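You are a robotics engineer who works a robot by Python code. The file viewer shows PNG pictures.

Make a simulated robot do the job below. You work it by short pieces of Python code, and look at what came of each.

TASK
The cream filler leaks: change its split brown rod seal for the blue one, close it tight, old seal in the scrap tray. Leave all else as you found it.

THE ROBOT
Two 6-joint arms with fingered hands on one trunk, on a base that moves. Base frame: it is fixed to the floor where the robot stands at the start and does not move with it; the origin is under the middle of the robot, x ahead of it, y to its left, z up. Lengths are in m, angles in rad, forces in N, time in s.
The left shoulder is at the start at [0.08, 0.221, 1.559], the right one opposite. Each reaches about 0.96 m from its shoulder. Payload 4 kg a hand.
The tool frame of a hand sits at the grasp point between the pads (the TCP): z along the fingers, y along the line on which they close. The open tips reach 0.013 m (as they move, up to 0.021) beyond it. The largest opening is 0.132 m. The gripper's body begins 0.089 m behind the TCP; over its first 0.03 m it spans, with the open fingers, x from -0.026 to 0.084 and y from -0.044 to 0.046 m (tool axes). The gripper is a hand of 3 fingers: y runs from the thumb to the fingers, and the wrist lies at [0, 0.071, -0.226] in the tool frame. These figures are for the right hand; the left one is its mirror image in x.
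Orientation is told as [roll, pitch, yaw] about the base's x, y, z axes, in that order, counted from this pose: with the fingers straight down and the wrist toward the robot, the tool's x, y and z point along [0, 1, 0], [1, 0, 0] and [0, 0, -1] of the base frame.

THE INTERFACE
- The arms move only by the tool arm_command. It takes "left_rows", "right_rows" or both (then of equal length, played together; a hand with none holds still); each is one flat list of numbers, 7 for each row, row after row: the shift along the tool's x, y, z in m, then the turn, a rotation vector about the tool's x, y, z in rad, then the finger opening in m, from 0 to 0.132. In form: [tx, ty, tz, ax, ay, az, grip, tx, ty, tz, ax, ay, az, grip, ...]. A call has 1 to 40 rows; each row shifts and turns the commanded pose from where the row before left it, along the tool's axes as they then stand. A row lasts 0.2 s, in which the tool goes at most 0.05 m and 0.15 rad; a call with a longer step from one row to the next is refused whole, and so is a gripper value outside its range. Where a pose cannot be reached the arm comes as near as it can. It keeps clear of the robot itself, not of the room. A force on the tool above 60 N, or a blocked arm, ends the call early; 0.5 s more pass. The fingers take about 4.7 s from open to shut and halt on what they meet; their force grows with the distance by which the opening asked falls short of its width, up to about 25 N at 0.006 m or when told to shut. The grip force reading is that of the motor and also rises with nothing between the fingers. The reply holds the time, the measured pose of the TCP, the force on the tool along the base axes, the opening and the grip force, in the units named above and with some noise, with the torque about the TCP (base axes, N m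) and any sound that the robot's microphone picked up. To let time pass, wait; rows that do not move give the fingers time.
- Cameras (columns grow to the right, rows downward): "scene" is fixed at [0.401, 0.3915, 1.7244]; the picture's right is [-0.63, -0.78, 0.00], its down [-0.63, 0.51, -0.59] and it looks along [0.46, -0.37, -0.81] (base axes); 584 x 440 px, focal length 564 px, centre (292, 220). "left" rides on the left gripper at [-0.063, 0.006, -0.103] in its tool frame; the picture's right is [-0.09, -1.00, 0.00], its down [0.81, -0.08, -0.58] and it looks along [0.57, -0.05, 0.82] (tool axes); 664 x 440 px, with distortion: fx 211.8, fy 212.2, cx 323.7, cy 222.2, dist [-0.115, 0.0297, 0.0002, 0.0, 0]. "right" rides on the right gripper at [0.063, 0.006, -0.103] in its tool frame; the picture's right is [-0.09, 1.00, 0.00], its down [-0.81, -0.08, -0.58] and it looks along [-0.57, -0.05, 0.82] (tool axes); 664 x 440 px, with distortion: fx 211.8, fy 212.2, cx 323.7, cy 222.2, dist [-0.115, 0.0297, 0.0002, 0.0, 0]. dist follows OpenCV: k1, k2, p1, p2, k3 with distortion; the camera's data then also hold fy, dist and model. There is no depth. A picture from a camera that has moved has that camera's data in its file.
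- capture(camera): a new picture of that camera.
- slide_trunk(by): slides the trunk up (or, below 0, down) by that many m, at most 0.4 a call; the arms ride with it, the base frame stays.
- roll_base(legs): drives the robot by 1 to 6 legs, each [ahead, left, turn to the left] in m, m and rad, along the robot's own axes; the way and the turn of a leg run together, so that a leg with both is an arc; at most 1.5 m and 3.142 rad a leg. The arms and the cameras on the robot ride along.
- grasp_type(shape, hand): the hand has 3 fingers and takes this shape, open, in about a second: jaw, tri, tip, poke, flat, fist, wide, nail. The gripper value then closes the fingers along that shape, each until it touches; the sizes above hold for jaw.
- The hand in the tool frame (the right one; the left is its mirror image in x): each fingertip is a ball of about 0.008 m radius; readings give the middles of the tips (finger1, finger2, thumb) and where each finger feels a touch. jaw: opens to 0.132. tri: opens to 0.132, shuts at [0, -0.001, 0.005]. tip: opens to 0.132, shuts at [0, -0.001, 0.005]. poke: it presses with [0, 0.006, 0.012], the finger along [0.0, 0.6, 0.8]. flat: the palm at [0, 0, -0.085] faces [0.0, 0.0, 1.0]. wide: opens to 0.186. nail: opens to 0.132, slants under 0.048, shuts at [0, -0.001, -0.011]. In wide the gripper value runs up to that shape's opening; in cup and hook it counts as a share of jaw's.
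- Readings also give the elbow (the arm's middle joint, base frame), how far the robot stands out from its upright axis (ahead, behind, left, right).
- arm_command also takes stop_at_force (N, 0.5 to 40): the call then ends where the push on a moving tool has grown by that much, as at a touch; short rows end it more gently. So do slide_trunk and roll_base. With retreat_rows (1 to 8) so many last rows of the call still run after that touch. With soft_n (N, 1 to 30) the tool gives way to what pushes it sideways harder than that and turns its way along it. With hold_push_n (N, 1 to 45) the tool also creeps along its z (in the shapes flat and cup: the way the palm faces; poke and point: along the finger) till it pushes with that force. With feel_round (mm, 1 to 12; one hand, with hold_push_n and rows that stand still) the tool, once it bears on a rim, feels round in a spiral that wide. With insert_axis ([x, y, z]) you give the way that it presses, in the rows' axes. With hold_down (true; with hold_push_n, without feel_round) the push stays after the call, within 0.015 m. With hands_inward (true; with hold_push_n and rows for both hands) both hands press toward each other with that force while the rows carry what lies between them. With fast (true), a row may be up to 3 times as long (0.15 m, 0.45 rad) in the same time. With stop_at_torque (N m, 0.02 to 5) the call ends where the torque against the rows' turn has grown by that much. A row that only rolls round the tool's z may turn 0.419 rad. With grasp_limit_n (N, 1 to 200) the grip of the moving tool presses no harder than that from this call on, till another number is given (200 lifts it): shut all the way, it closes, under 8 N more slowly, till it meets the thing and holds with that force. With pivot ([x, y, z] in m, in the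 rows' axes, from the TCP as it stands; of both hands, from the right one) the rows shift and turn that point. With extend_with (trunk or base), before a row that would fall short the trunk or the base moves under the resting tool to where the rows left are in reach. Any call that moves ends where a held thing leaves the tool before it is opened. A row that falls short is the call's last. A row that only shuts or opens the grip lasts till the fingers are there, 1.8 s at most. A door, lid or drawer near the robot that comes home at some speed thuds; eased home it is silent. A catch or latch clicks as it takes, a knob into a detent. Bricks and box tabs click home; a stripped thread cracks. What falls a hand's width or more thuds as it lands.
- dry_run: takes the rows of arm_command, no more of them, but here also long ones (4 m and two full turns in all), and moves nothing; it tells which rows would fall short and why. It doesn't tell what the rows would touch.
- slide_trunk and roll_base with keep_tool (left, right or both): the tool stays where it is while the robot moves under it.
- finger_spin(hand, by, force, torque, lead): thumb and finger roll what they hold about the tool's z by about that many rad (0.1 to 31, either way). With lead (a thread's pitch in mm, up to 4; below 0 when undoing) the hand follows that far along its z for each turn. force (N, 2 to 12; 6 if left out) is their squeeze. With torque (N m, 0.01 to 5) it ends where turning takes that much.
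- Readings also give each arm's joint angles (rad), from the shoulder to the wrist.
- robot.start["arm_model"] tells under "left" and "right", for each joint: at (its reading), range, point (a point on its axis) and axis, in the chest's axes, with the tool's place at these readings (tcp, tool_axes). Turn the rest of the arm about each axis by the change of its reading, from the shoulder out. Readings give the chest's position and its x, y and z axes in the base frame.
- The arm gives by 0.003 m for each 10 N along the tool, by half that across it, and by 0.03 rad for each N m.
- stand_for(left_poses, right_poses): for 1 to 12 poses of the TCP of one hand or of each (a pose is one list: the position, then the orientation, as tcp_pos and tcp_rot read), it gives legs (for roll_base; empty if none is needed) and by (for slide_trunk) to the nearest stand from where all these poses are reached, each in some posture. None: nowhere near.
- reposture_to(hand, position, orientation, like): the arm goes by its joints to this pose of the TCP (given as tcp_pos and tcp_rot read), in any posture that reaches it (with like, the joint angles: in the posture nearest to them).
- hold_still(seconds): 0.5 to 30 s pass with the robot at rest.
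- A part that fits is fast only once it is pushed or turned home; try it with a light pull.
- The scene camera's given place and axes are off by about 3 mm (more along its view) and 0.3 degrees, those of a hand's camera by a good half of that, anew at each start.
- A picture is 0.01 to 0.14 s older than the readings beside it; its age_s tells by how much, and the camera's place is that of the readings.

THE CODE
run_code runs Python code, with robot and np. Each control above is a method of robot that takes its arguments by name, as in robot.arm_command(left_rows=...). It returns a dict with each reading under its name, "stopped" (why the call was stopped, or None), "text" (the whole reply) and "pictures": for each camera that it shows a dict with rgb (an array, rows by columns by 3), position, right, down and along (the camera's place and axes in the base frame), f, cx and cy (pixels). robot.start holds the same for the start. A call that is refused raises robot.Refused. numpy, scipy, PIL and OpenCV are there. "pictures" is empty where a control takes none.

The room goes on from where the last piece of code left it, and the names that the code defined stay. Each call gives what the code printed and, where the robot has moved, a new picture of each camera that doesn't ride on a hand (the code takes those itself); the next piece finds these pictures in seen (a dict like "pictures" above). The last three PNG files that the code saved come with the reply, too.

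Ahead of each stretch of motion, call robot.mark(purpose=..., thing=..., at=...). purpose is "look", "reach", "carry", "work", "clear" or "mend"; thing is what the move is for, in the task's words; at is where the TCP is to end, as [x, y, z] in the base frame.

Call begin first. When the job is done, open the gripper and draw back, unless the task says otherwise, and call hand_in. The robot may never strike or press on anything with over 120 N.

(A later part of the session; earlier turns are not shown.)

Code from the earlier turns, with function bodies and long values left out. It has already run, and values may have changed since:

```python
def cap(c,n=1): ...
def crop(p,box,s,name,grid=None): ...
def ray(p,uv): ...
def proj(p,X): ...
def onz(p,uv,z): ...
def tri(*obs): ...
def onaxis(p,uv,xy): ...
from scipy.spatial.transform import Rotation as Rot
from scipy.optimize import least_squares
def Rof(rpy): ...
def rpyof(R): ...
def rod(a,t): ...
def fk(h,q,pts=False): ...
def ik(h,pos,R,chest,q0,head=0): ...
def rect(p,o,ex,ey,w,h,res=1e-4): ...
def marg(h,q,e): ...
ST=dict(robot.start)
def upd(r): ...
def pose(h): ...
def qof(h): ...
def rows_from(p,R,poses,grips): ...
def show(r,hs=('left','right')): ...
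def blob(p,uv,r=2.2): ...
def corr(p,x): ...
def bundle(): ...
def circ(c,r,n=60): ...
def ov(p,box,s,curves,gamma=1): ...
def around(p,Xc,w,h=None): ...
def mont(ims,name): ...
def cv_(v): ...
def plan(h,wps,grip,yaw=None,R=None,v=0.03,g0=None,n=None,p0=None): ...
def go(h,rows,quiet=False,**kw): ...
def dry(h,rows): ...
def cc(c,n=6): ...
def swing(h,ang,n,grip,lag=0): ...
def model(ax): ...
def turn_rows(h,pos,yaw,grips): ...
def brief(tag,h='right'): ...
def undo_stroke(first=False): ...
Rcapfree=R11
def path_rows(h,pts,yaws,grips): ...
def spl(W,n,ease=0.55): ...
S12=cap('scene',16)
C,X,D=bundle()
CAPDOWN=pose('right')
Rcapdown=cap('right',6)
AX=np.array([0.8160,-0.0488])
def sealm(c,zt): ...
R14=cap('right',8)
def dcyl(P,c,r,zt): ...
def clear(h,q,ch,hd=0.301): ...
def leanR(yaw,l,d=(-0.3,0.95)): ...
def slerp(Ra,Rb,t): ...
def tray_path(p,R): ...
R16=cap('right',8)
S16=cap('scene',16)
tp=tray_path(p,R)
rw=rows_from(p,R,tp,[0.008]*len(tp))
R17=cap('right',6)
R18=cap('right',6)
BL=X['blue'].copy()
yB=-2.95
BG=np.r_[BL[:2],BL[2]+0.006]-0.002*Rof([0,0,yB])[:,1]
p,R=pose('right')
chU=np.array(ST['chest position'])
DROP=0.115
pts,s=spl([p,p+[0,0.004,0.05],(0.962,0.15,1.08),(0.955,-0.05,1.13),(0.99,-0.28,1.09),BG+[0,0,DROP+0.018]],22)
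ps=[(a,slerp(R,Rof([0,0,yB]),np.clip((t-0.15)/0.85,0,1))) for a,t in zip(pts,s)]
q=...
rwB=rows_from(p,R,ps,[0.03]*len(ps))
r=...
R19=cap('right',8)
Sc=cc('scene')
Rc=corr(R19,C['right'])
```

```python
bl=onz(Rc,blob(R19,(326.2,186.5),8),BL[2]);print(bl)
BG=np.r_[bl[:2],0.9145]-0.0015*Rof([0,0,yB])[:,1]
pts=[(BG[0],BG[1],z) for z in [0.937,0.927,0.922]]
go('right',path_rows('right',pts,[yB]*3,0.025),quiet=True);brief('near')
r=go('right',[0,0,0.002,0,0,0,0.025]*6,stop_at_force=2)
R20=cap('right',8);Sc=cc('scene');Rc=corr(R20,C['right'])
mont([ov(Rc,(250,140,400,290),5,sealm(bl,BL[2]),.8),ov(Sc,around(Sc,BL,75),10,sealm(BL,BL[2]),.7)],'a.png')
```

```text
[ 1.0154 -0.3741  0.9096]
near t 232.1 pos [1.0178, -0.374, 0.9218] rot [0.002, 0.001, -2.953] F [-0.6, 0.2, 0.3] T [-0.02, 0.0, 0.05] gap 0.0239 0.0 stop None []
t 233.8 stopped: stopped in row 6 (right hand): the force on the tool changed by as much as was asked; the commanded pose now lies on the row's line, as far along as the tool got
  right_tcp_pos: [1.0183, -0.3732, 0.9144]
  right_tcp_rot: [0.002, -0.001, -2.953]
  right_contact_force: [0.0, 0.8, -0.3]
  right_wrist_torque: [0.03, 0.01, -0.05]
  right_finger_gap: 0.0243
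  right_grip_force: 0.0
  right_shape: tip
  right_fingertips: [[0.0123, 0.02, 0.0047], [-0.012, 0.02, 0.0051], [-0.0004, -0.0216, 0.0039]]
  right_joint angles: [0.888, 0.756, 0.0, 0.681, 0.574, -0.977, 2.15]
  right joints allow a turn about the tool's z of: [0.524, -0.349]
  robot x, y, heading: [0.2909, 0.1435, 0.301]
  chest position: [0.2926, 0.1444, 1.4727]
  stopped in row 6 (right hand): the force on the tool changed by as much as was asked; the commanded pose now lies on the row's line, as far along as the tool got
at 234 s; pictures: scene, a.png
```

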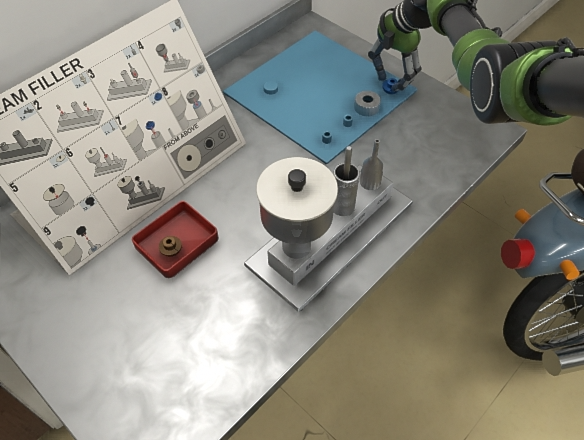

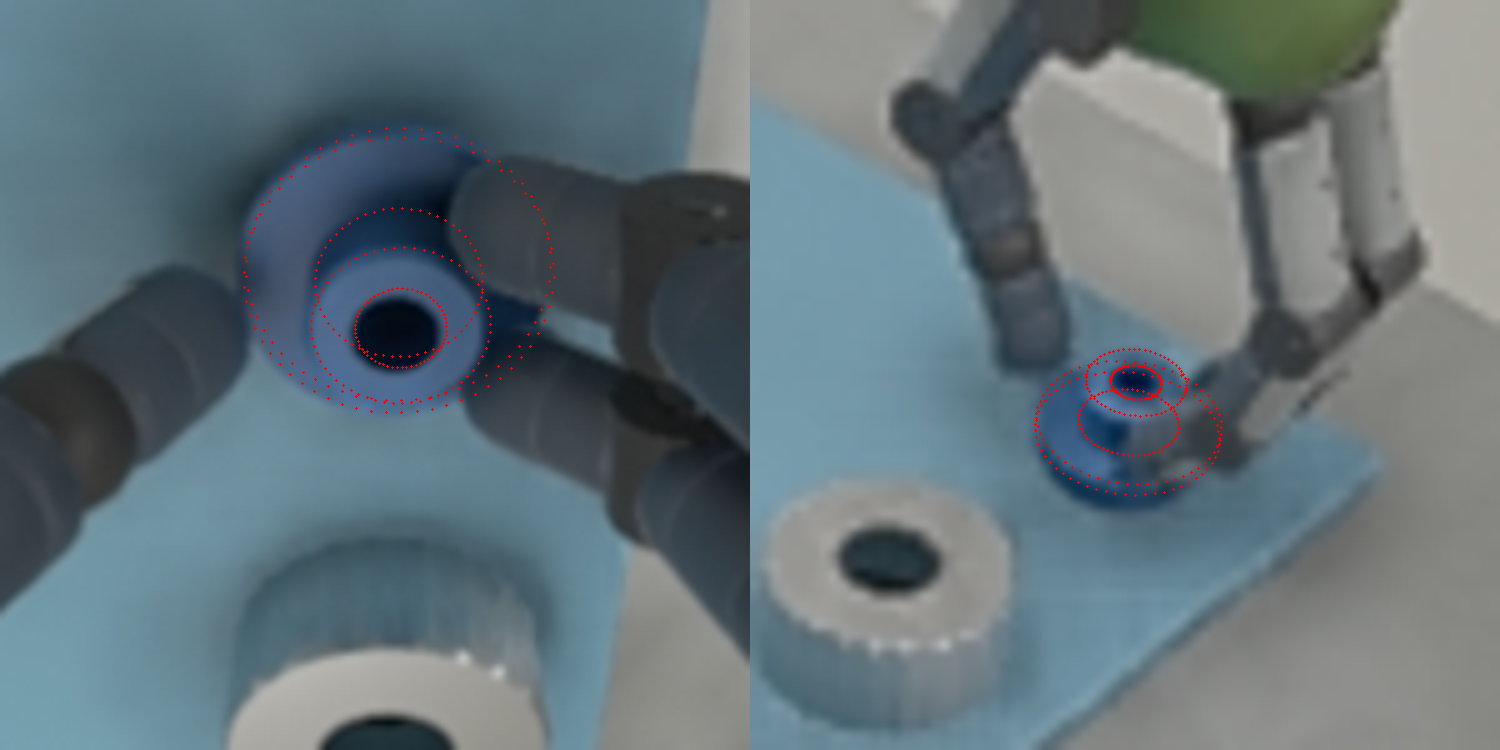

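```python
r=go('right',[0,0.0015,0.0008,0,0,0,0.021]+[0,0,0,0,0,0,0.008]*2)
R21=cap('right',8);Sc=cc('scene');Rc=corr(R21,C['right'])
mont([ov(Rc,(250,140,400,290),5,sealm(bl,BL[2]),.8),ov(Sc,around(Sc,BL,75),10,sealm(BL,BL[2]),.7)],'a.png')
BLUEGRIP=pose('right')
```

```text
t 235.1 stopped: None
  right_tcp_pos: [1.0155, -0.3741, 0.9142]
  right_tcp_rot: [0.002, 0.001, -2.953]
  right_contact_force: [0.4, 0.5, 0.7]
  right_mean force: [-0.21, -0.07, 0.46]
  right_wrist_torque: [-0.02, -0.01, -0.02]
  right_finger_gap: 0.02
  right_grip_force: 25.2
  right_shape: tip
  right_fingertips: [[0.0114, 0.0148, 0.0037], [-0.0123, 0.013, 0.0042], [-0.0003, -0.0126, 0.0004]]
  right_touch: [[0.0084, 0.0107, 0.004], [-0.0073, 0.0107, 0.0029], [0.0011, -0.0076, 0.0017]]
  right_joint angles: [0.892, 0.742, 0.0, 0.703, 0.572, -0.986, 2.152]
  right joints allow a turn about the tool's z of: [0.524, -0.349]
  robot x, y, heading: [0.2909, 0.1435, 0.301]
  chest position: [0.2924, 0.1446, 1.4727]
at 235 s; pictures: scene, a.png
```

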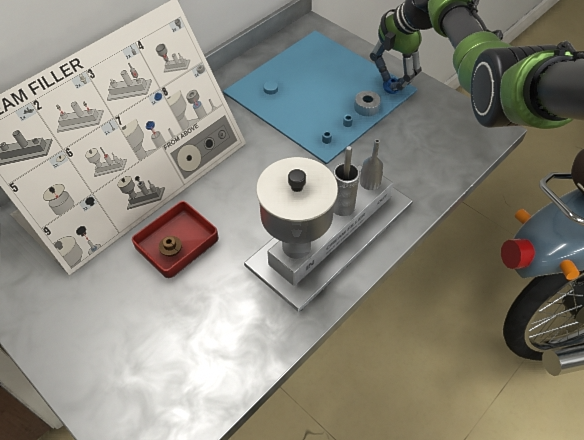

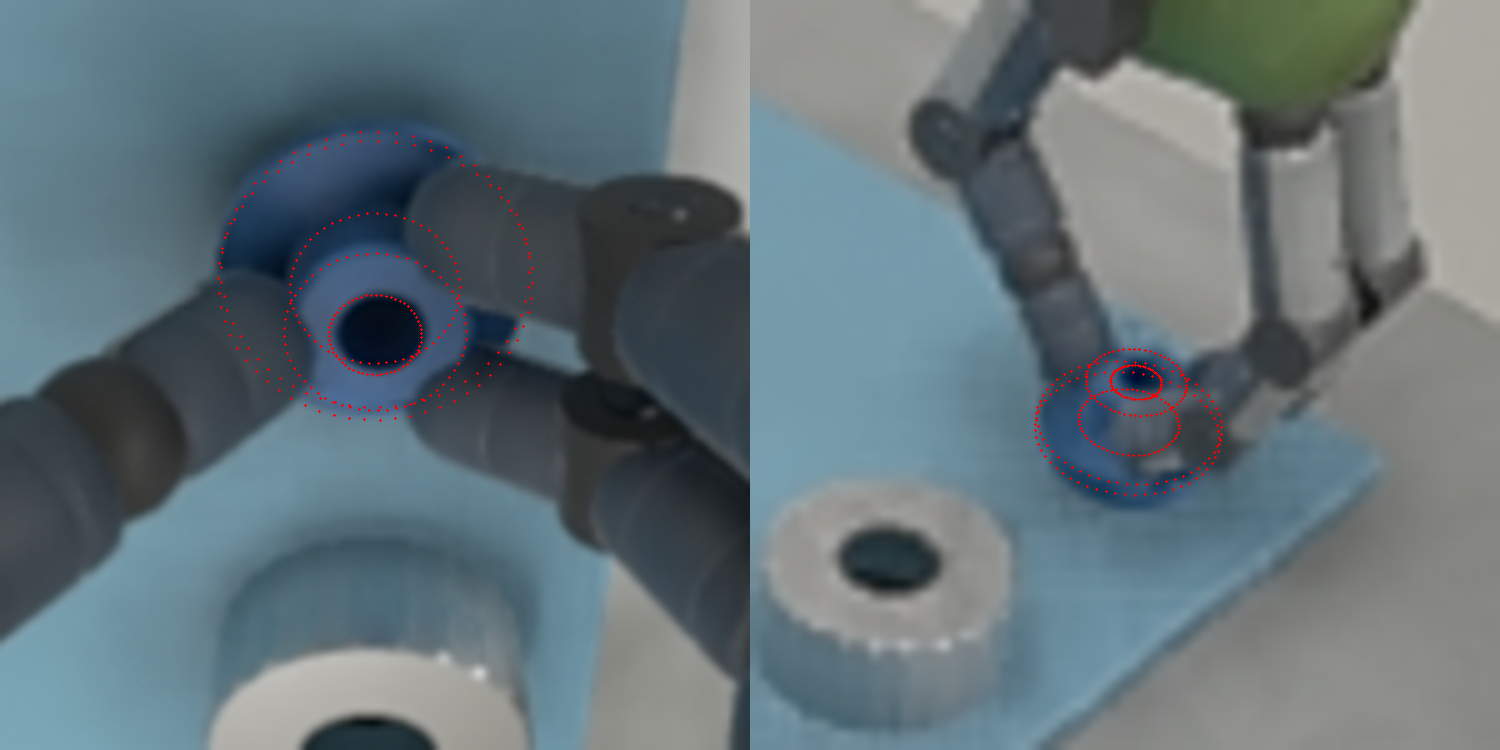

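```python
robot.mark(purpose='carry',thing="blue rod seal",at=[*AX.tolist(),1.048])
r=go('right',[0,0,-0.006,0,0,0,0.008,0,0,-0.012,0,0,0,0.008,0,0,-0.014,0,0,0,0.008])
R22=cap('right',10);S22=cap('scene',12);Sc=corr(S22,C['scene']);Rc=corr(R22,C['right'])
p,R=pose('right');c=p+R@[0,0.001,0.004]
mont([ov(Rc,(280,150,370,240),8,sealm(c,c[2]),.6),ov(Sc,around(Sc,c,48),15,sealm(c,c[2]),.7)],'a.png')
mont([ov(corr(x,C['right']),(285,155,365,235),6,[],.6) for x in (R14,R16,R22)],'b.png')
```

```text
t 236.3 stopped: None
  right_tcp_pos: [1.0169, -0.3737, 0.9459]
  right_tcp_rot: [0.002, 0.001, -2.953]
  right_contact_force: [0.4, -0.1, 0.0]
  right_wrist_torque: [-0.01, 0.0, -0.01]
  right_finger_gap: 0.0194
  right_grip_force: 25.0
  right_shape: tip
  right_fingertips: [[0.0114, 0.0148, 0.0037], [-0.0123, 0.013, 0.0042], [-0.0003, -0.0126, 0.0004]]
  right_touch: [[0.0074, 0.0107, 0.0038], [-0.0066, 0.0105, 0.0041], [0.001, -0.0075, 0.0018]]
  right_joint angles: [0.89, 0.721, 0.0, 0.836, 0.538, -1.079, 2.222]
  right joints allow a turn about the tool's z of: [0.524, -0.524]
  robot x, y, heading: [0.2908, 0.1435, 0.301]
  chest position: [0.2923, 0.1446, 1.4727]
at 236 s; pictures: scene, a.png, b.png
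```

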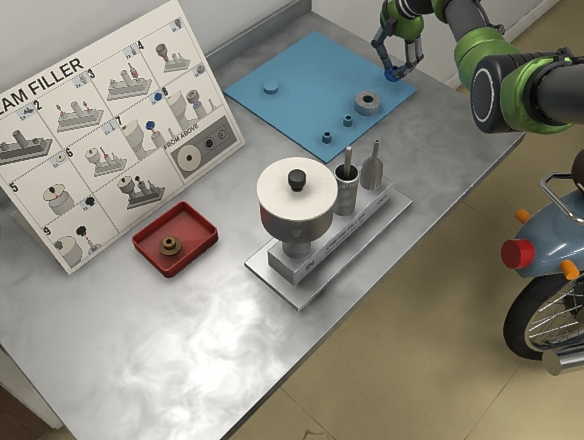

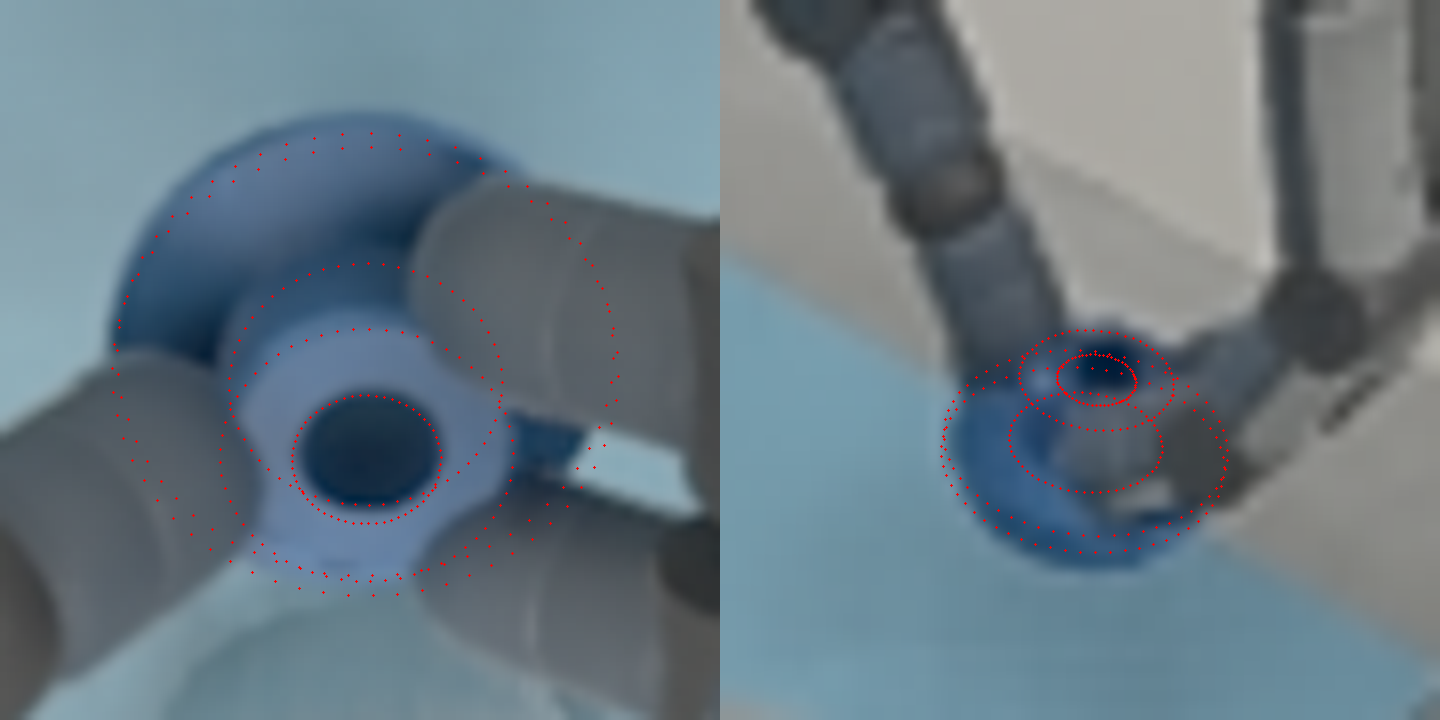

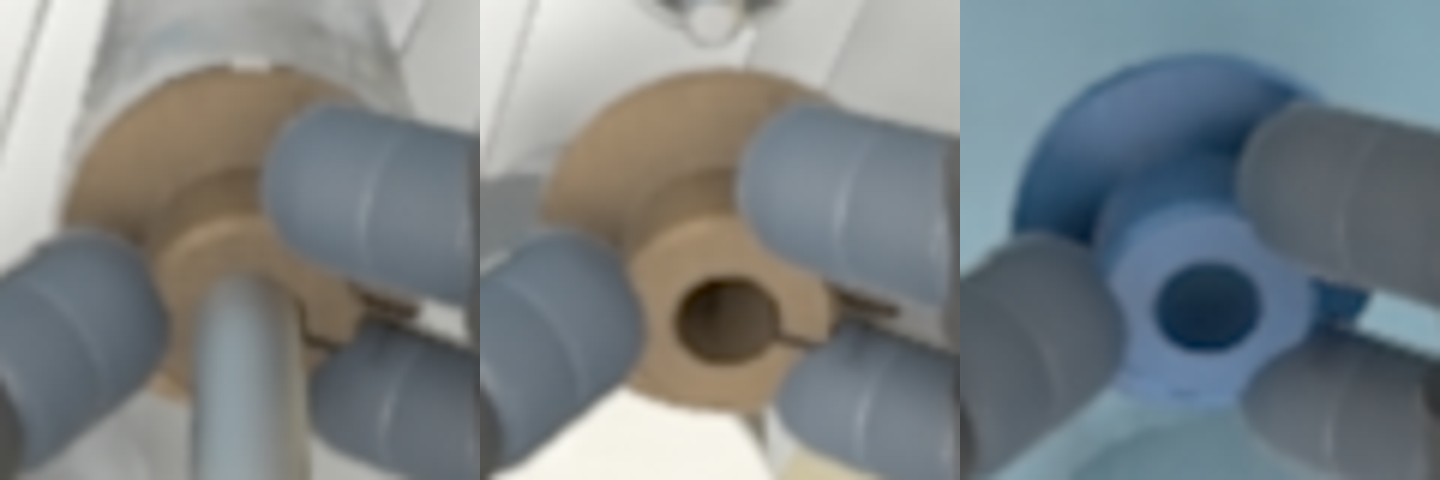

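```python
def bright(p,uv,r):
    q=dict(p);q['f32']=255-p['f32'];return blob(q,uv,r)
uR=bright(R16,(323.6,158.3),4);uS=bright(S16,(349,149.3),2.3);print(uR,uS)
rt=tri((corr(R16,C['right']),uR),(corr(S16,C['scene']),uS));print('rod top',rt, onz(corr(R16,C['right']),uR,1.086))
print('barrel',onz(corr(R16,C['right']),(323.2,143.3),1.028))
print('rod before',bright(S12,(349,149.3),2.3))
yI=-2.62;aS=np.array([0.015,-0.075,1]);aS/=np.linalg.norm(aS)
def levelR(yaw,a): return Rof([0,0,yaw])@Rot.from_rotvec(np.cross(a,[0,0,1])).as_matrix()
RI=levelR(yI,aS);top=np.array([0.0007,0.0013,0.004])
tgt=np.r_[AX,1.15]-RI@top
p,R=pose('right')
pts,s=spl([p,(0.985,-0.33,1.02),(0.89,-0.17,1.135),tgt],14)
ps=[(a,slerp(R,RI,t)) for a,t in zip(pts,s)]
rw=rows_from(p,R,ps,[0.008]*14)
if dry('right',rw): go('right',rw)
R23=cap('right',12);S23=cap('scene',12);Sc=corr(S23,C['scene']);Rc=corr(R23,C['right'])
mont([ov(Rc,(270,115,380,235),7,[circ((*AX,1.028),.02),circ((*AX,1.086),.0037)],.8),ov(Sc,around(Sc,(*AX,1.10),60,84),10,[circ((*AX,1.028),.02),circ((*AX,1.086),.0037)]+sealm(AX,1.15),.7)],'a.png')
```

```text
[322.9455 158.1278] [348.5053 147.6128]
rod top (array([ 0.8168, -0.0484,  1.0846]), [0.0002, 0.0002]) [ 0.8172 -0.0486  1.086 ]
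barrel [ 0.8165 -0.0477  1.028 ]
rod before [348.5169 147.5963]
every row is in reach
t 240.6 stopped: None
  right_tcp_pos: [0.817, -0.0451, 1.153]
  right_tcp_rot: [-0.016, -0.077, -2.623]
  right_contact_force: [0.0, -0.6, 0.7]
  right_wrist_torque: [0.01, 0.01, -0.01]
  right_finger_gap: 0.0183
  right_grip_force: 25.2
  right_shape: tip
  right_fingertips: [[0.0122, 0.0137, 0.0042], [-0.0119, 0.0118, 0.0047], [0.0007, -0.0135, 0.0017]]
  right_touch: [[0.008, 0.0097, 0.0045], [-0.0073, 0.0092, 0.0042], [0.001, -0.0083, 0.0029]]
  right_joint angles: [0.396, 0.229, 0.0, 2.337, 0.393, -2.009, 2.803]
  right joints allow a turn about the tool's z of: [0.349, 0.0]
  robot x, y, heading: [0.2909, 0.1435, 0.301]
  chest position: [0.2923, 0.1446, 1.4722]
at 241 s; pictures: scene, a.png
```

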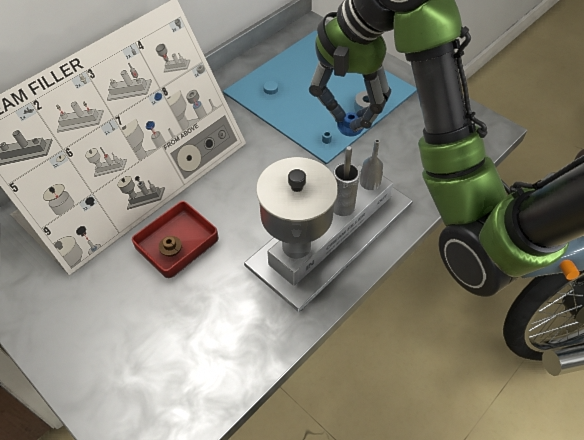

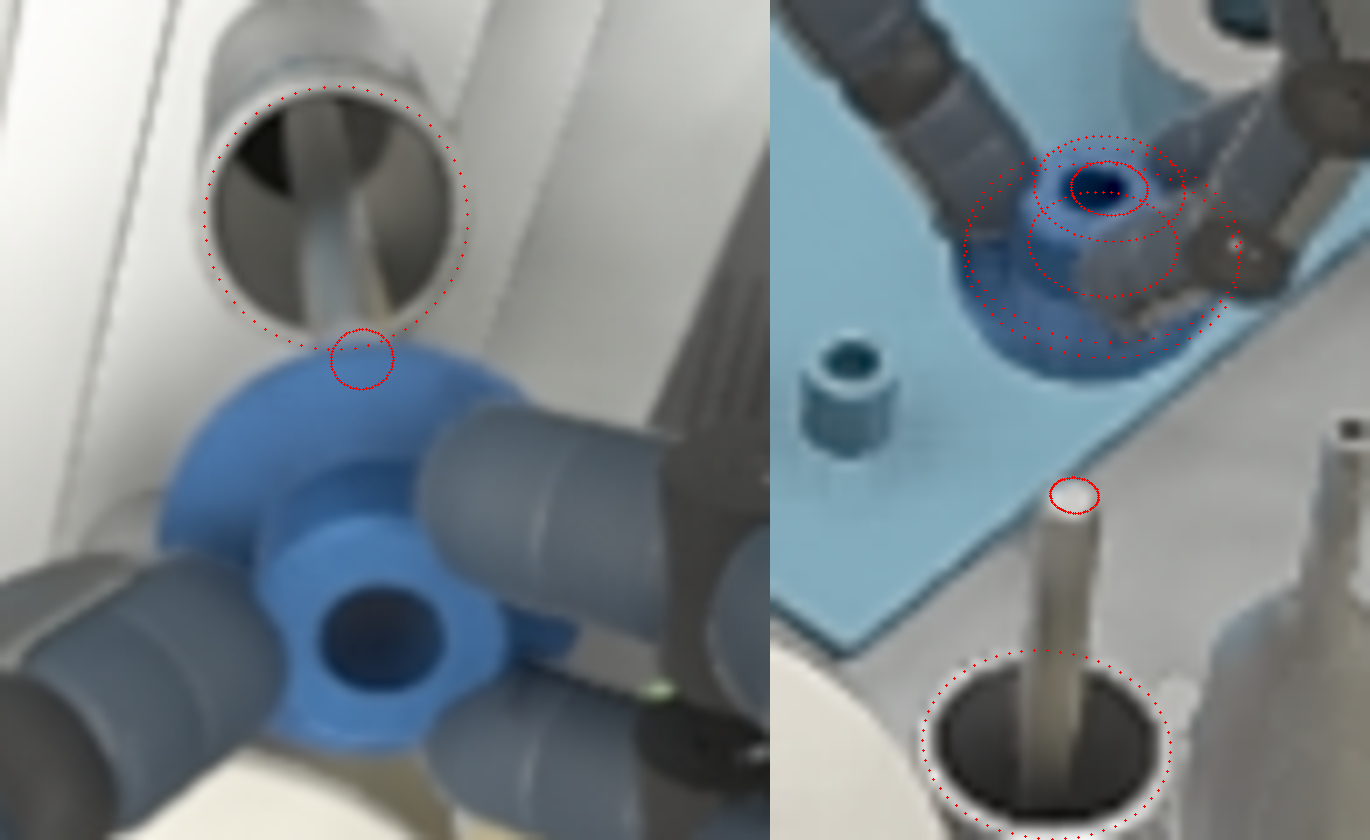

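```python
from scipy.ndimage import map_coordinates, gaussian_filter
def circ3(c,n,r,t,ref):
    n=n/np.linalg.norm(n);e1=ref-n*(ref@n);e1/=np.linalg.norm(e1);e2=np.cross(n,e1)
    return c+r*(np.cos(t)[:,None]*e1+np.sin(t)[:,None]*e2)
def edges(p,P3,c3,w=2.0):
    uv=proj(p,P3);c=proj(p,c3)[0];nr=uv-c;nr/=np.linalg.norm(nr,axis=1)[:,None]
    o=np.arange(-w,w+.01,0.1);Q=uv[:,None]+o[None,:,None]*nr[:,None]
    G=0
    for k in range(3):
        im=gaussian_filter(p['f32'][...,k],0.5);G=G+np.gradient(map_coordinates(im,[Q[...,1],Q[...,0]],order=3),axis=1)**2
    i=G.argmax(1);return uv+o[i][:,None]*nr
def resid(p,pts,c,n,r):
    n=n/np.linalg.norm(n);out=[]
    for o,d in pts:
        Xp=o+d*((c-o)@n)/(d@n);out.append((np.linalg.norm(Xp-c)-r)/np.linalg.norm(c-o)*p['f'])
    return np.array(out)
def arcs(*ab): return np.concatenate([np.radians(np.arange(a,b+1,6)) for a,b in ab])
def fit(specs,c0,n0=(0,0),freez=True,tilt=True,w=2.0,tsig=0.1):
    x=np.r_[c0,n0]
    for it in range(3):
        E=[];n=np.array([x[3],x[4],1.]);n/=np.linalg.norm(n)
        for p,dz,r,t in specs:
            c=x[:3]+n*dz;e=edges(p,circ3(c,n,r,t,np.array(p['right'])),c,w if it==0 else 1.3);E.append([ray(p,u) for u in e])
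        def f(x):
            n=np.array([x[3],x[4],1.]);n/=np.linalg.norm(n)
            return np.concatenate([resid(p,e,x[:3]+n*dz,n,r) for (p,dz,r,t),e in zip(specs,E)]+[[(x[2]-c0[2])*(30 if freez else 1e5)],(x[3:]-n0)*(0.3/tsig if tilt else 1e4)])
        s=least_squares(f,x,loss='soft_l1',f_scale=0.4,x_scale=[1e-3]*3+[.03]*2);x=s.x
    return x,float(np.sqrt(np.mean(s.fun**2)))
def seal_specs(Rc,Sc):
    return [(Rc,0,.0053,arcs((0,354))),(Rc,-0.0135,.0202,arcs((70,135))),(Rc,-0.0115,.0202,arcs((150,168),(-30,-22))),(Sc,0,.0053,arcs((0,354))),(Sc,-0.0125,.0202,arcs((175,205)))]
def barrel_specs(Rc,Sc,a=((-40,75),(110,215))):
    return [(Rc,0,.018,arcs(*a)),(Sc,0,.018,arcs((-60,60),(110,250)))]
h0=tri((Rc,blob(R23,(324,205.7),9)),(Sc,blob(S23,(350.7,117),3)));print(h0)
xs,e=fit(seal_specs(Rc,Sc),h0[0]);print('seal',xs,e)
xb,e=fit(barrel_specs(Rc,Sc),np.r_[AX,1.028],tilt=False);print('barrel',xb,e)
def seal3(x):
    n=np.array([x[3],x[4],1.]);n/=np.linalg.norm(n);t=np.linspace(0,2*np.pi,60)
    return [circ3(x[:3]+n*dz,n,r,t,np.array([1.,0,0])) for dz,r in [(0,.0053),(0,.0105),(-.011,.0202),(-.014,.0202),(-.022,.0172)]]
mont([ov(Rc,(270,115,380,235),7,[circ(xb[:3],.018)]+seal3(xs),.8),ov(Sc,around(Sc,(*AX,1.10),60,84),10,[circ(xb[:3],.018)]+seal3(xs),.7)],'a.png')
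R16c,S16c=corr(R16,C['right']),corr(S16,C['scene'])
xb16,e=fit(barrel_specs(R16c,S16c),np.r_[AX,1.028],tilt=False);print('barrel16',xb16,e,'rod-barrel',rt[0]-xb16[:3])
p,R=pose('right');print('in tool',R.T@(xs[:3]-p),R.T@-np.array([xs[3],xs[4],1]))
```

```text
(array([ 0.8181, -0.0474,  1.1492]), [0.0006, 0.0006])
seal [ 0.8181 -0.0472  1.1493  0.0372  0.0445] 0.34264918135563255
barrel [ 0.8168 -0.0496  1.027  -0.      0.    ] 0.30041656163391645
barrel16 [ 0.816  -0.0485  1.0285 -0.      0.    ] 0.2452835535286924 rod-barrel [0.0007 0.0001 0.0561]
in tool [ 0.0025 -0.0002  0.0036] [ 0.0362 -0.0227  1.0008]
at 241 s; pictures: a.png
```

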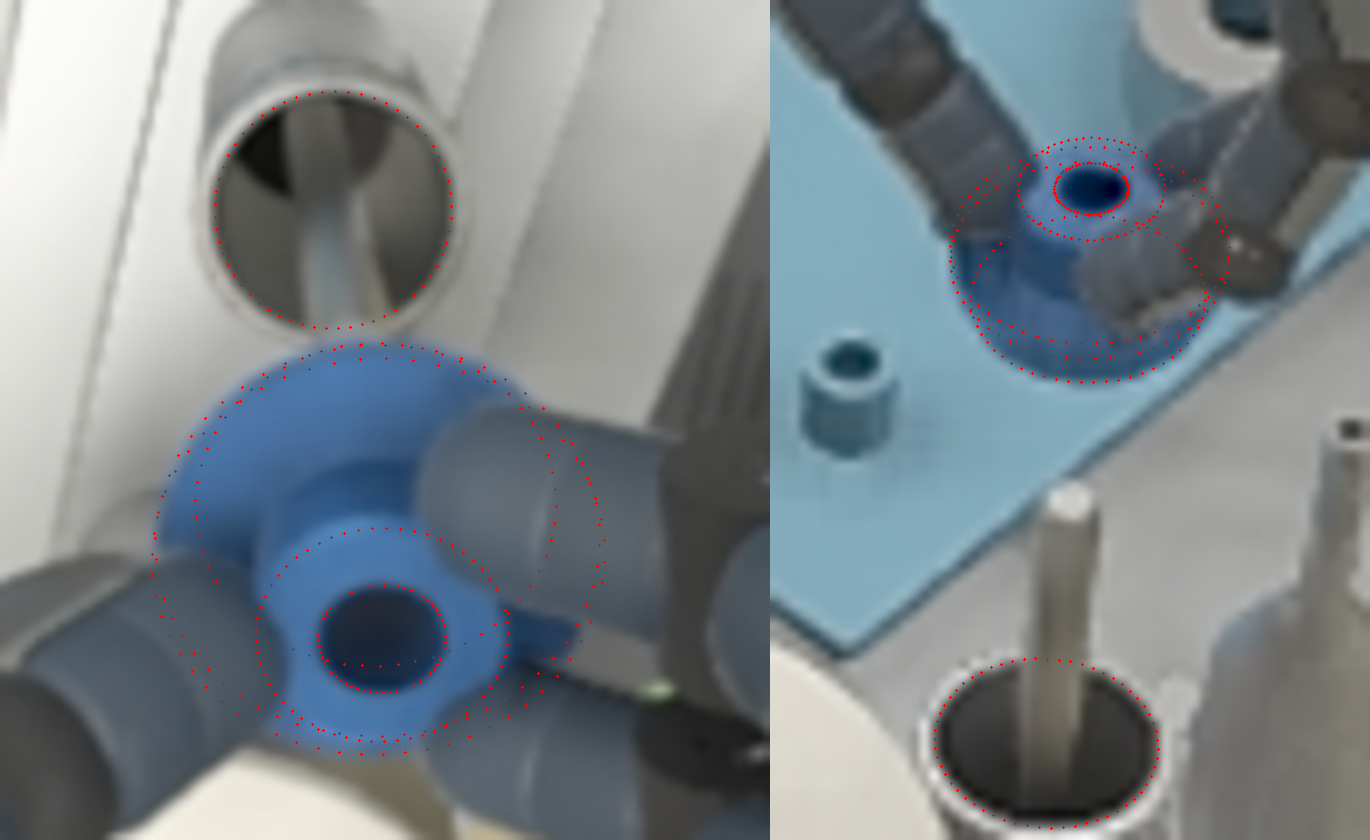

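```python
def sspec(Rc,rf=.0198):
    return [(Rc,0,.0053,arcs((0,354))),(Rc,-0.0135,rf,arcs((70,135))),(Rc,-0.0115,rf,arcs((150,168),(-32,-25),(-30,-23),(-28,-21)))]
for rf in [.0195,.0198,.0201]:
    print(rf,'level',fit(sspec(corr(R20,C['right']),rf),bl,freez=False),'held',fit(sspec(Rc,rf),xs[:3],freez=False))
```

```text
0.0195 level (array([ 1.016 , -0.3732,  0.9096,  0.002 ,  0.0347]), 0.38242823882304433) held (array([ 0.8181, -0.0473,  1.1493,  0.0445,  0.0784]), 0.5699570804682093)
0.0198 level (array([ 1.016 , -0.3732,  0.9096, -0.0085,  0.0371]), 0.35261416211727775) held (array([ 0.8181, -0.0473,  1.1493,  0.035 ,  0.0737]), 0.4335011483310808)
0.0201 level (array([ 1.016 , -0.3731,  0.9096, -0.0309,  0.014 ]), 0.3197710115723493) held (array([ 0.8181, -0.0472,  1.1493,  0.0277,  0.0681]), 0.2929276280120249)
at 241 s; pictures: none, as the robot has not moved
```

```python
aS=np.array([0.02,-0.04,1]);aS/=np.linalg.norm(aS);RI=levelR(yI,aS)
def rel(h,dw,n,grip,Rf=None):
    p,R=pose(h);s=np.linspace(0,1,n+1)[1:];s=0.5*s+0.5*(3*s**2-2*s**3)
    return rows_from(p,R,[(p+np.array(dw)*t,R if Rf is None else slerp(R,Rf,t)) for t in s],[grip]*n)
go('right',rel('right',(-0.0006,-0.001,-0.036),4,0.008,RI),quiet=True);brief('low')
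def meas_seal(zt):
    global Rc,Sc,xs,xb
    Rc=cc('right',12);Sc=cc('scene',12);p,R=pose('right');c=p+R@[0.0025,0,0.0036]
    h0=tri((Rc,blob(Rc,proj(Rc,c)[0],9)),(Sc,blob(Sc,proj(Sc,c)[0],3)));print(h0)
    xs,e=fit(seal_specs(Rc,Sc),h0[0]);print('seal',xs,e)
    xb,e=fit(barrel_specs(Rc,Sc,((20,70),(112,165))),np.r_[AX,1.028],tilt=False);print('barrel',xb,e)
    mont([ov(Rc,(270,115,380,235),7,[circ(xb[:3],.018)]+seal3(xs),.8),ov(Sc,around(Sc,(*AX,1.08),50,70),12,[circ(xb[:3],.018),circ(rt[0],.0037)]+seal3(xs),.7)],'a.png')
meas_seal(1.113)
```

```text
low t 242.0 pos [0.8164, -0.0472, 1.1166] rot [-0.014, -0.038, -2.613] F [-0.9, -1.0, -1.0] T [-0.02, -0.02, -0.03] gap 0.0183 25.3 stop None []
(array([ 0.8175, -0.0489,  1.1136]), [0.0002, 0.0002])
seal [ 0.8171 -0.049   1.1138  0.0007  0.0347] 0.32606564462097215
barrel [ 0.8165 -0.0496  1.0271 -0.      0.    ] 0.26249198728549683
at 242 s; pictures: scene, a.png
```

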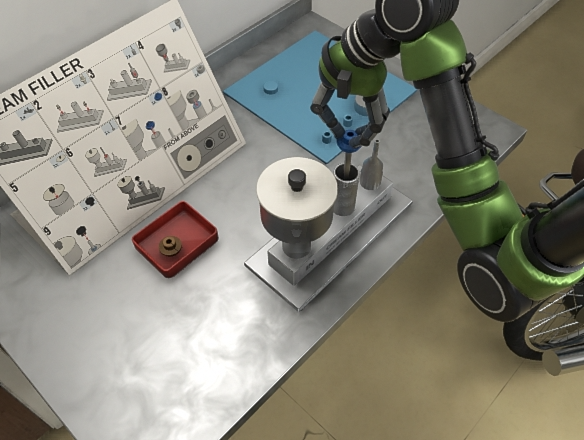

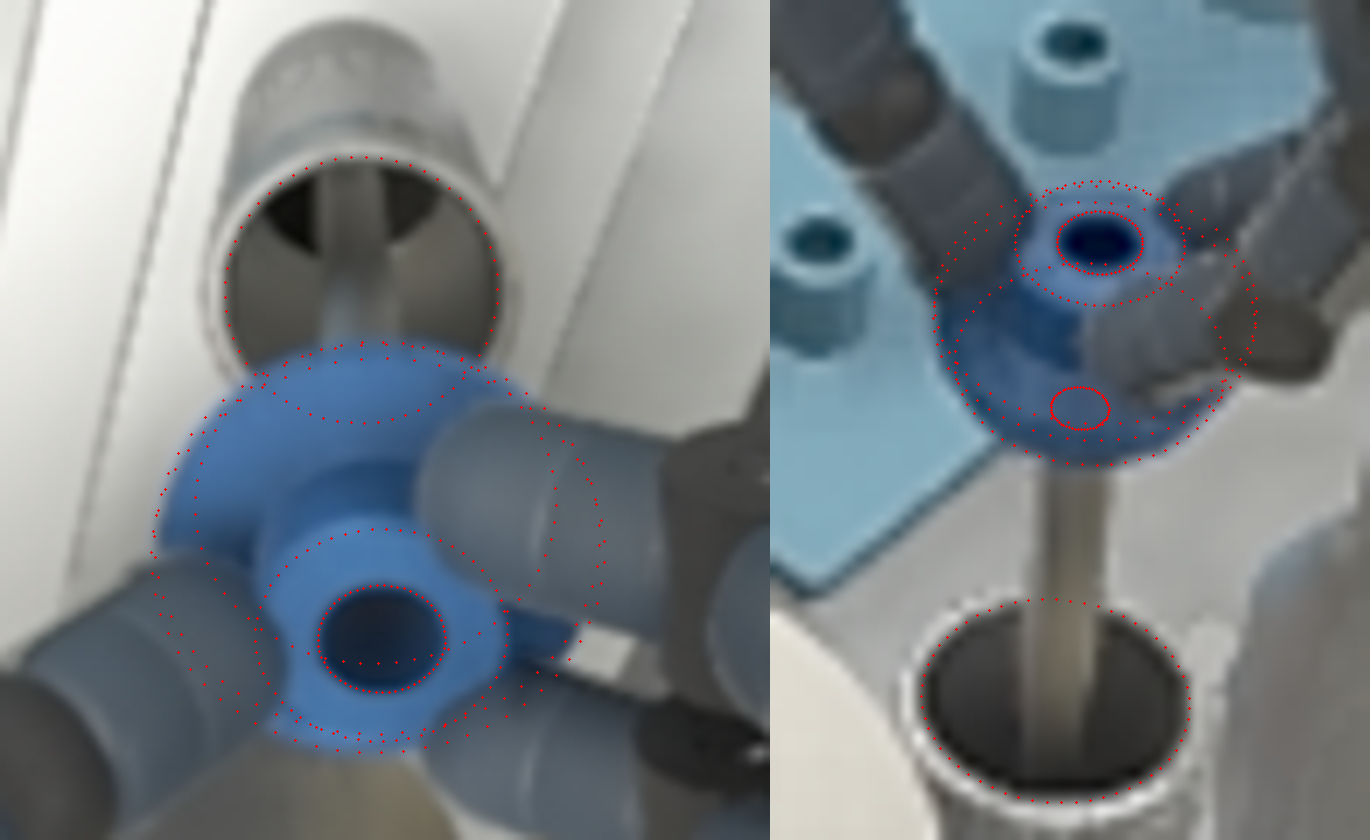

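```python
robot.mark(purpose='work',thing="blue rod seal",at=[0.8164,-0.0475,1.046])
def down_rows(h,steps,grip,dxy=(0,0)):
    R=pose(h)[1];rw=[];T=sum(abs(s) for s in steps)
    for s in steps: rw+=list(map(float,R.T@[dxy[0]*abs(s)/T,dxy[1]*abs(s)/T,-s]))+[0,0,0,grip]
    return rw
r=go('right',down_rows('right',[0.003]*5+[0.005]*8+[0.003]*7,0.008),stop_at_force=4)
R24=cc('right',8);Sc=cc('scene',12)
mont([ov(R24,(250,130,400,280),5,sealm(AX,1.042),.8),ov(Sc,around(Sc,(*AX,1.06),62),12,sealm(AX,1.042),.7)],'a.png')
```

```text
t 246.6 stopped: stopped in row 20 (right hand): the force on the tool changed by as much as was asked; the commanded pose now lies on the row's line, as far along as the tool got
  right_tcp_pos: [0.815, -0.0468, 1.0464]
  right_tcp_rot: [-0.014, -0.038, -2.613]
  right_contact_force: [0.1, 0.3, 0.4]
  right_wrist_torque: [0.03, 0.0, 0.0]
  right_finger_gap: 0.0182
  right_grip_force: 24.9
  right_shape: tip
  right_fingertips: [[0.0122, 0.0137, 0.0042], [-0.0119, 0.0118, 0.0047], [0.0007, -0.0135, 0.0017]]
  right_touch: [[0.0071, 0.0095, 0.0044], [-0.0074, 0.0099, 0.0032], [0.0011, -0.0084, 0.0034]]
  right_joint angles: [0.417, -0.002, 0.0, 2.229, 0.387, -1.667, 2.653]
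  right joints allow a turn about the tool's z of: [0.349, -0.698]
  robot x, y, heading: [0.2909, 0.1435, 0.301]
  chest position: [0.2923, 0.1446, 1.4722]
  stopped in row 20 (right hand): the force on the tool changed by as much as was asked; the commanded pose now lies on the row's line, as far along as the tool got
at 247 s; pictures: scene, a.png
```

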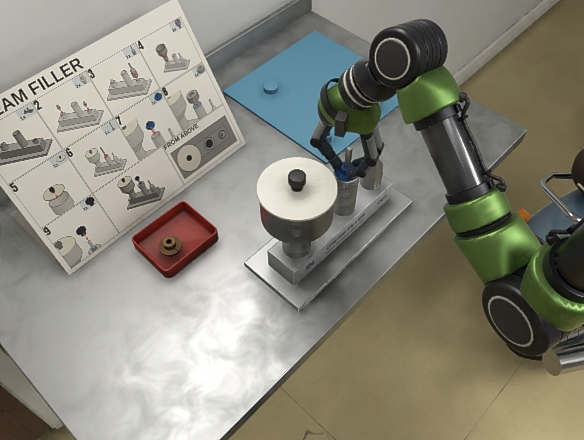

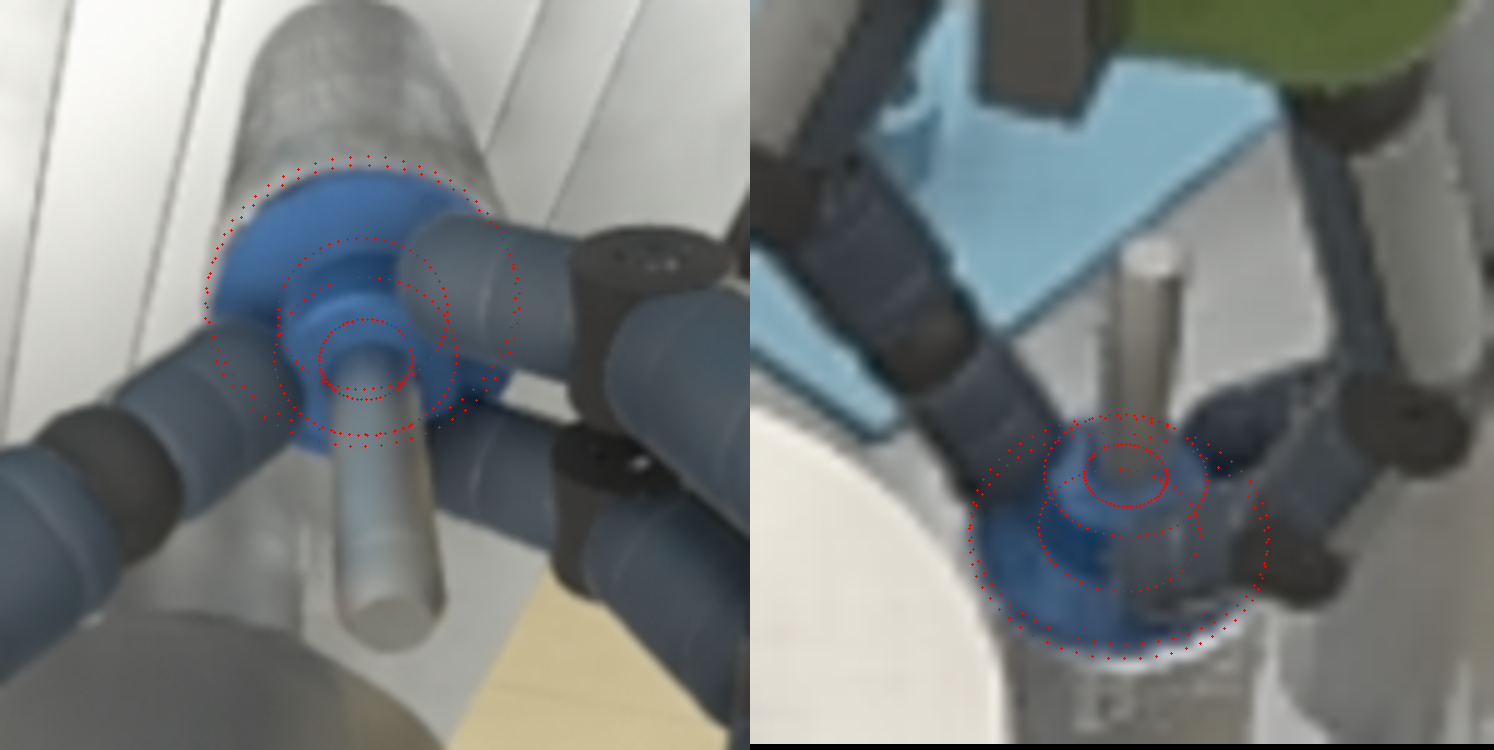

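```python
r=go('right',down_rows('right',[0.002,0.002],0.008)+[0,0,0,0,0,0,0.008]*2,quiet=True);brief('press')
robot.mark(purpose='clear',thing="blue rod seal",at=[0.816,-0.048,1.06])
r=go('right',down_rows('right',[-0.003],0.008)+[0,0,0,0,0,0,0.03]+down_rows('right',[-0.008],0.036),quiet=True);brief('open')
R25=cc('right',8);S25=cap('scene',16);Sc=corr(S25,C['scene'])
mont([ov(R25,(250,130,400,280),4,[],.8)]+[ov(corr(s,C['scene']),around(Sc,(*AX,1.045),40,50),12,[],.7) for s in (S25,S12)],'a.png')
Rd=corr(Rcapdown,C['right']);print(CAPDOWN[0])
xc,e=fit([(Rd,0,.0115,arcs((0,354))),(Sc,0,.0115,arcs((0,354)))],np.r_[CAPDOWN[0][:2],0.911],tilt=False);print(xc,e)
```

```text
press t 247.6 pos [0.815, -0.0465, 1.046] rot [-0.012, -0.03, -2.613] F [0.1, -1.1, 6.9] T [0.02, -0.11, -0.02] gap 0.0183 24.9 stop None ['right_mean force: [0.38, -0.84, 7.24]']
open t 249.6 pos [0.815, -0.0456, 1.0532] rot [-0.015, -0.039, -2.615] F [0.2, -0.1, 0.1] T [0.0, 0.02, 0.03] gap 0.0357 0.0 stop None []
[ 1.0079 -0.2949  0.9069]
[ 1.0074 -0.2939  0.9083 -0.     -0.    ] 0.7399766830446982
at 250 s; pictures: scene, a.png
```

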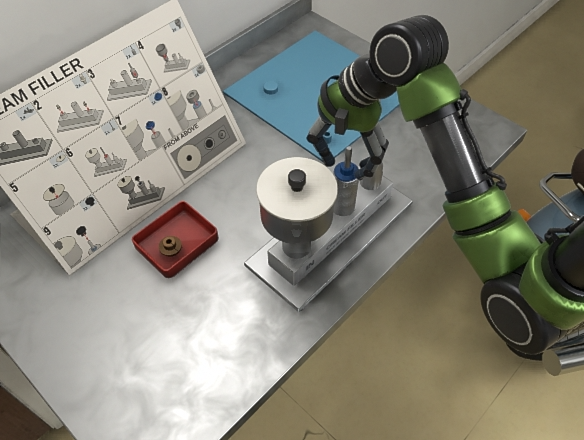

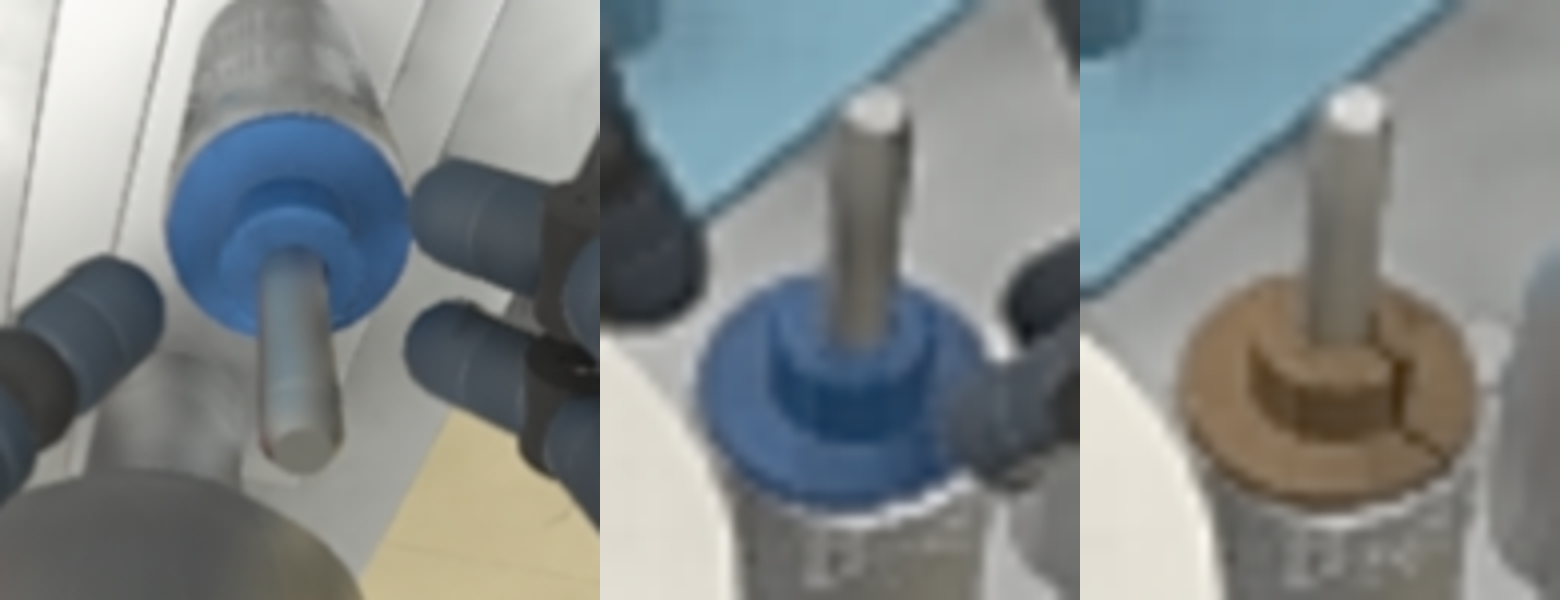

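```python
CGp=np.array([1.008,-0.2948,0.9055])
robot.mark(purpose='reach',thing="screw cap over the rod seal",at=CGp.tolist())
p,R=pose('right')
pts,s=spl([p,p+[0.002,-0.003,0.04],(0.838,-0.078,1.113),(0.90,-0.16,1.09),(0.995,-0.28,0.975),CGp+[0,0,0.025]],15)
ps=[(a,slerp(R,Rof([0,0,-2.95]),np.clip((t-0.1)/0.85,0,1))) for a,t in zip(pts,s)]+[(CGp+[0,0,z],Rof([0,0,-2.95])) for z in (0.012,0.004,0)]
rw=rows_from(p,R,ps,list(0.036+0.03*np.clip(s*1.5,0,1))+[0.066]*3)
if dry('right',rw): go('right',rw,quiet=True);brief('at cap')
R26=cc('right',8);Sc=cc('scene',8)
mont([ov(x,(220,130,440,310),3,[],.8) for x in (R26,corr(Rcapfree,C['right']))],'a.png')
```

```text
every row is in reach
at cap t 253.9 pos [1.0079, -0.2982, 0.9055] rot [-0.003, -0.004, -2.953] F [-0.7, 0.1, 0.1] T [0.01, 0.02, -0.04] gap 0.0654 0.1 stop None []
at 254 s; pictures: scene, a.png
```

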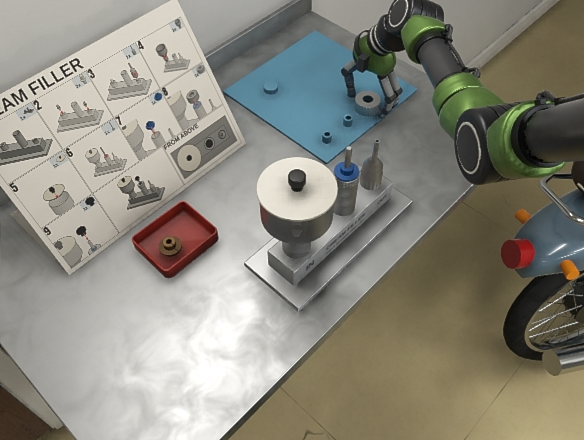

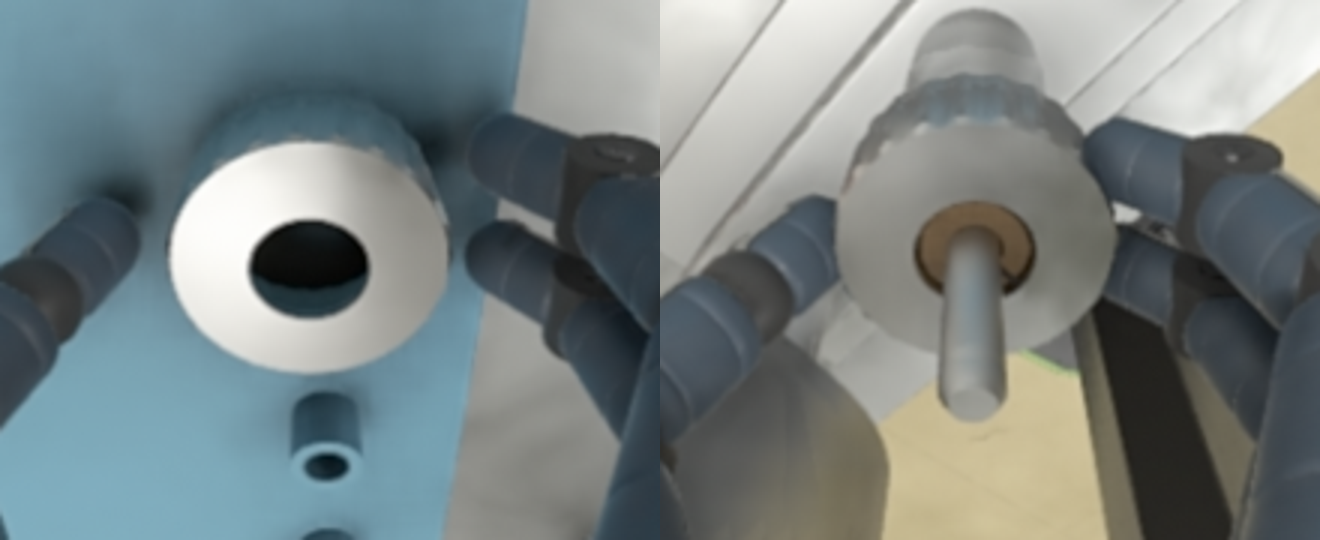

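```python
r=go('right',[-0.0034,0,0,0,0,0,0.058]+[0,0,0,0,0,0,0.038]*2)
R27=cc('right',8)
mont([ov(x,(220,130,440,310),3,[],.8) for x in (R27,corr(Rcapfree,C['right']))],'a.png')
```

```text
t 256.0 stopped: None
  right_tcp_pos: [1.0074, -0.2936, 0.905]
  right_tcp_rot: [-0.003, -0.004, -2.953]
  right_contact_force: [-0.3, -0.1, 0.0]
  right_mean force: [0.09, 0.16, -0.05]
  right_wrist_torque: [-0.01, 0.0, 0.0]
  right_finger_gap: 0.0457
  right_grip_force: 25.3
  right_shape: tip
  right_fingertips: [[0.012, 0.0309, 0.0052], [-0.011, 0.0328, 0.0045], [0.0003, -0.0295, 0.0031]]
  right_touch: [[0.0098, 0.0262, 0.0056], [-0.0085, 0.027, 0.0053], [-0.0006, -0.0237, 0.0031]]
  right_joint angles: [0.784, 0.548, 0.0, 1.016, 0.483, -1.038, 2.334]
  right joints allow a turn about the tool's z of: [0.349, -0.873]
  robot x, y, heading: [0.2909, 0.1435, 0.301]
  chest position: [0.2933, 0.144, 1.4724]
at 256 s; pictures: scene, a.png
```

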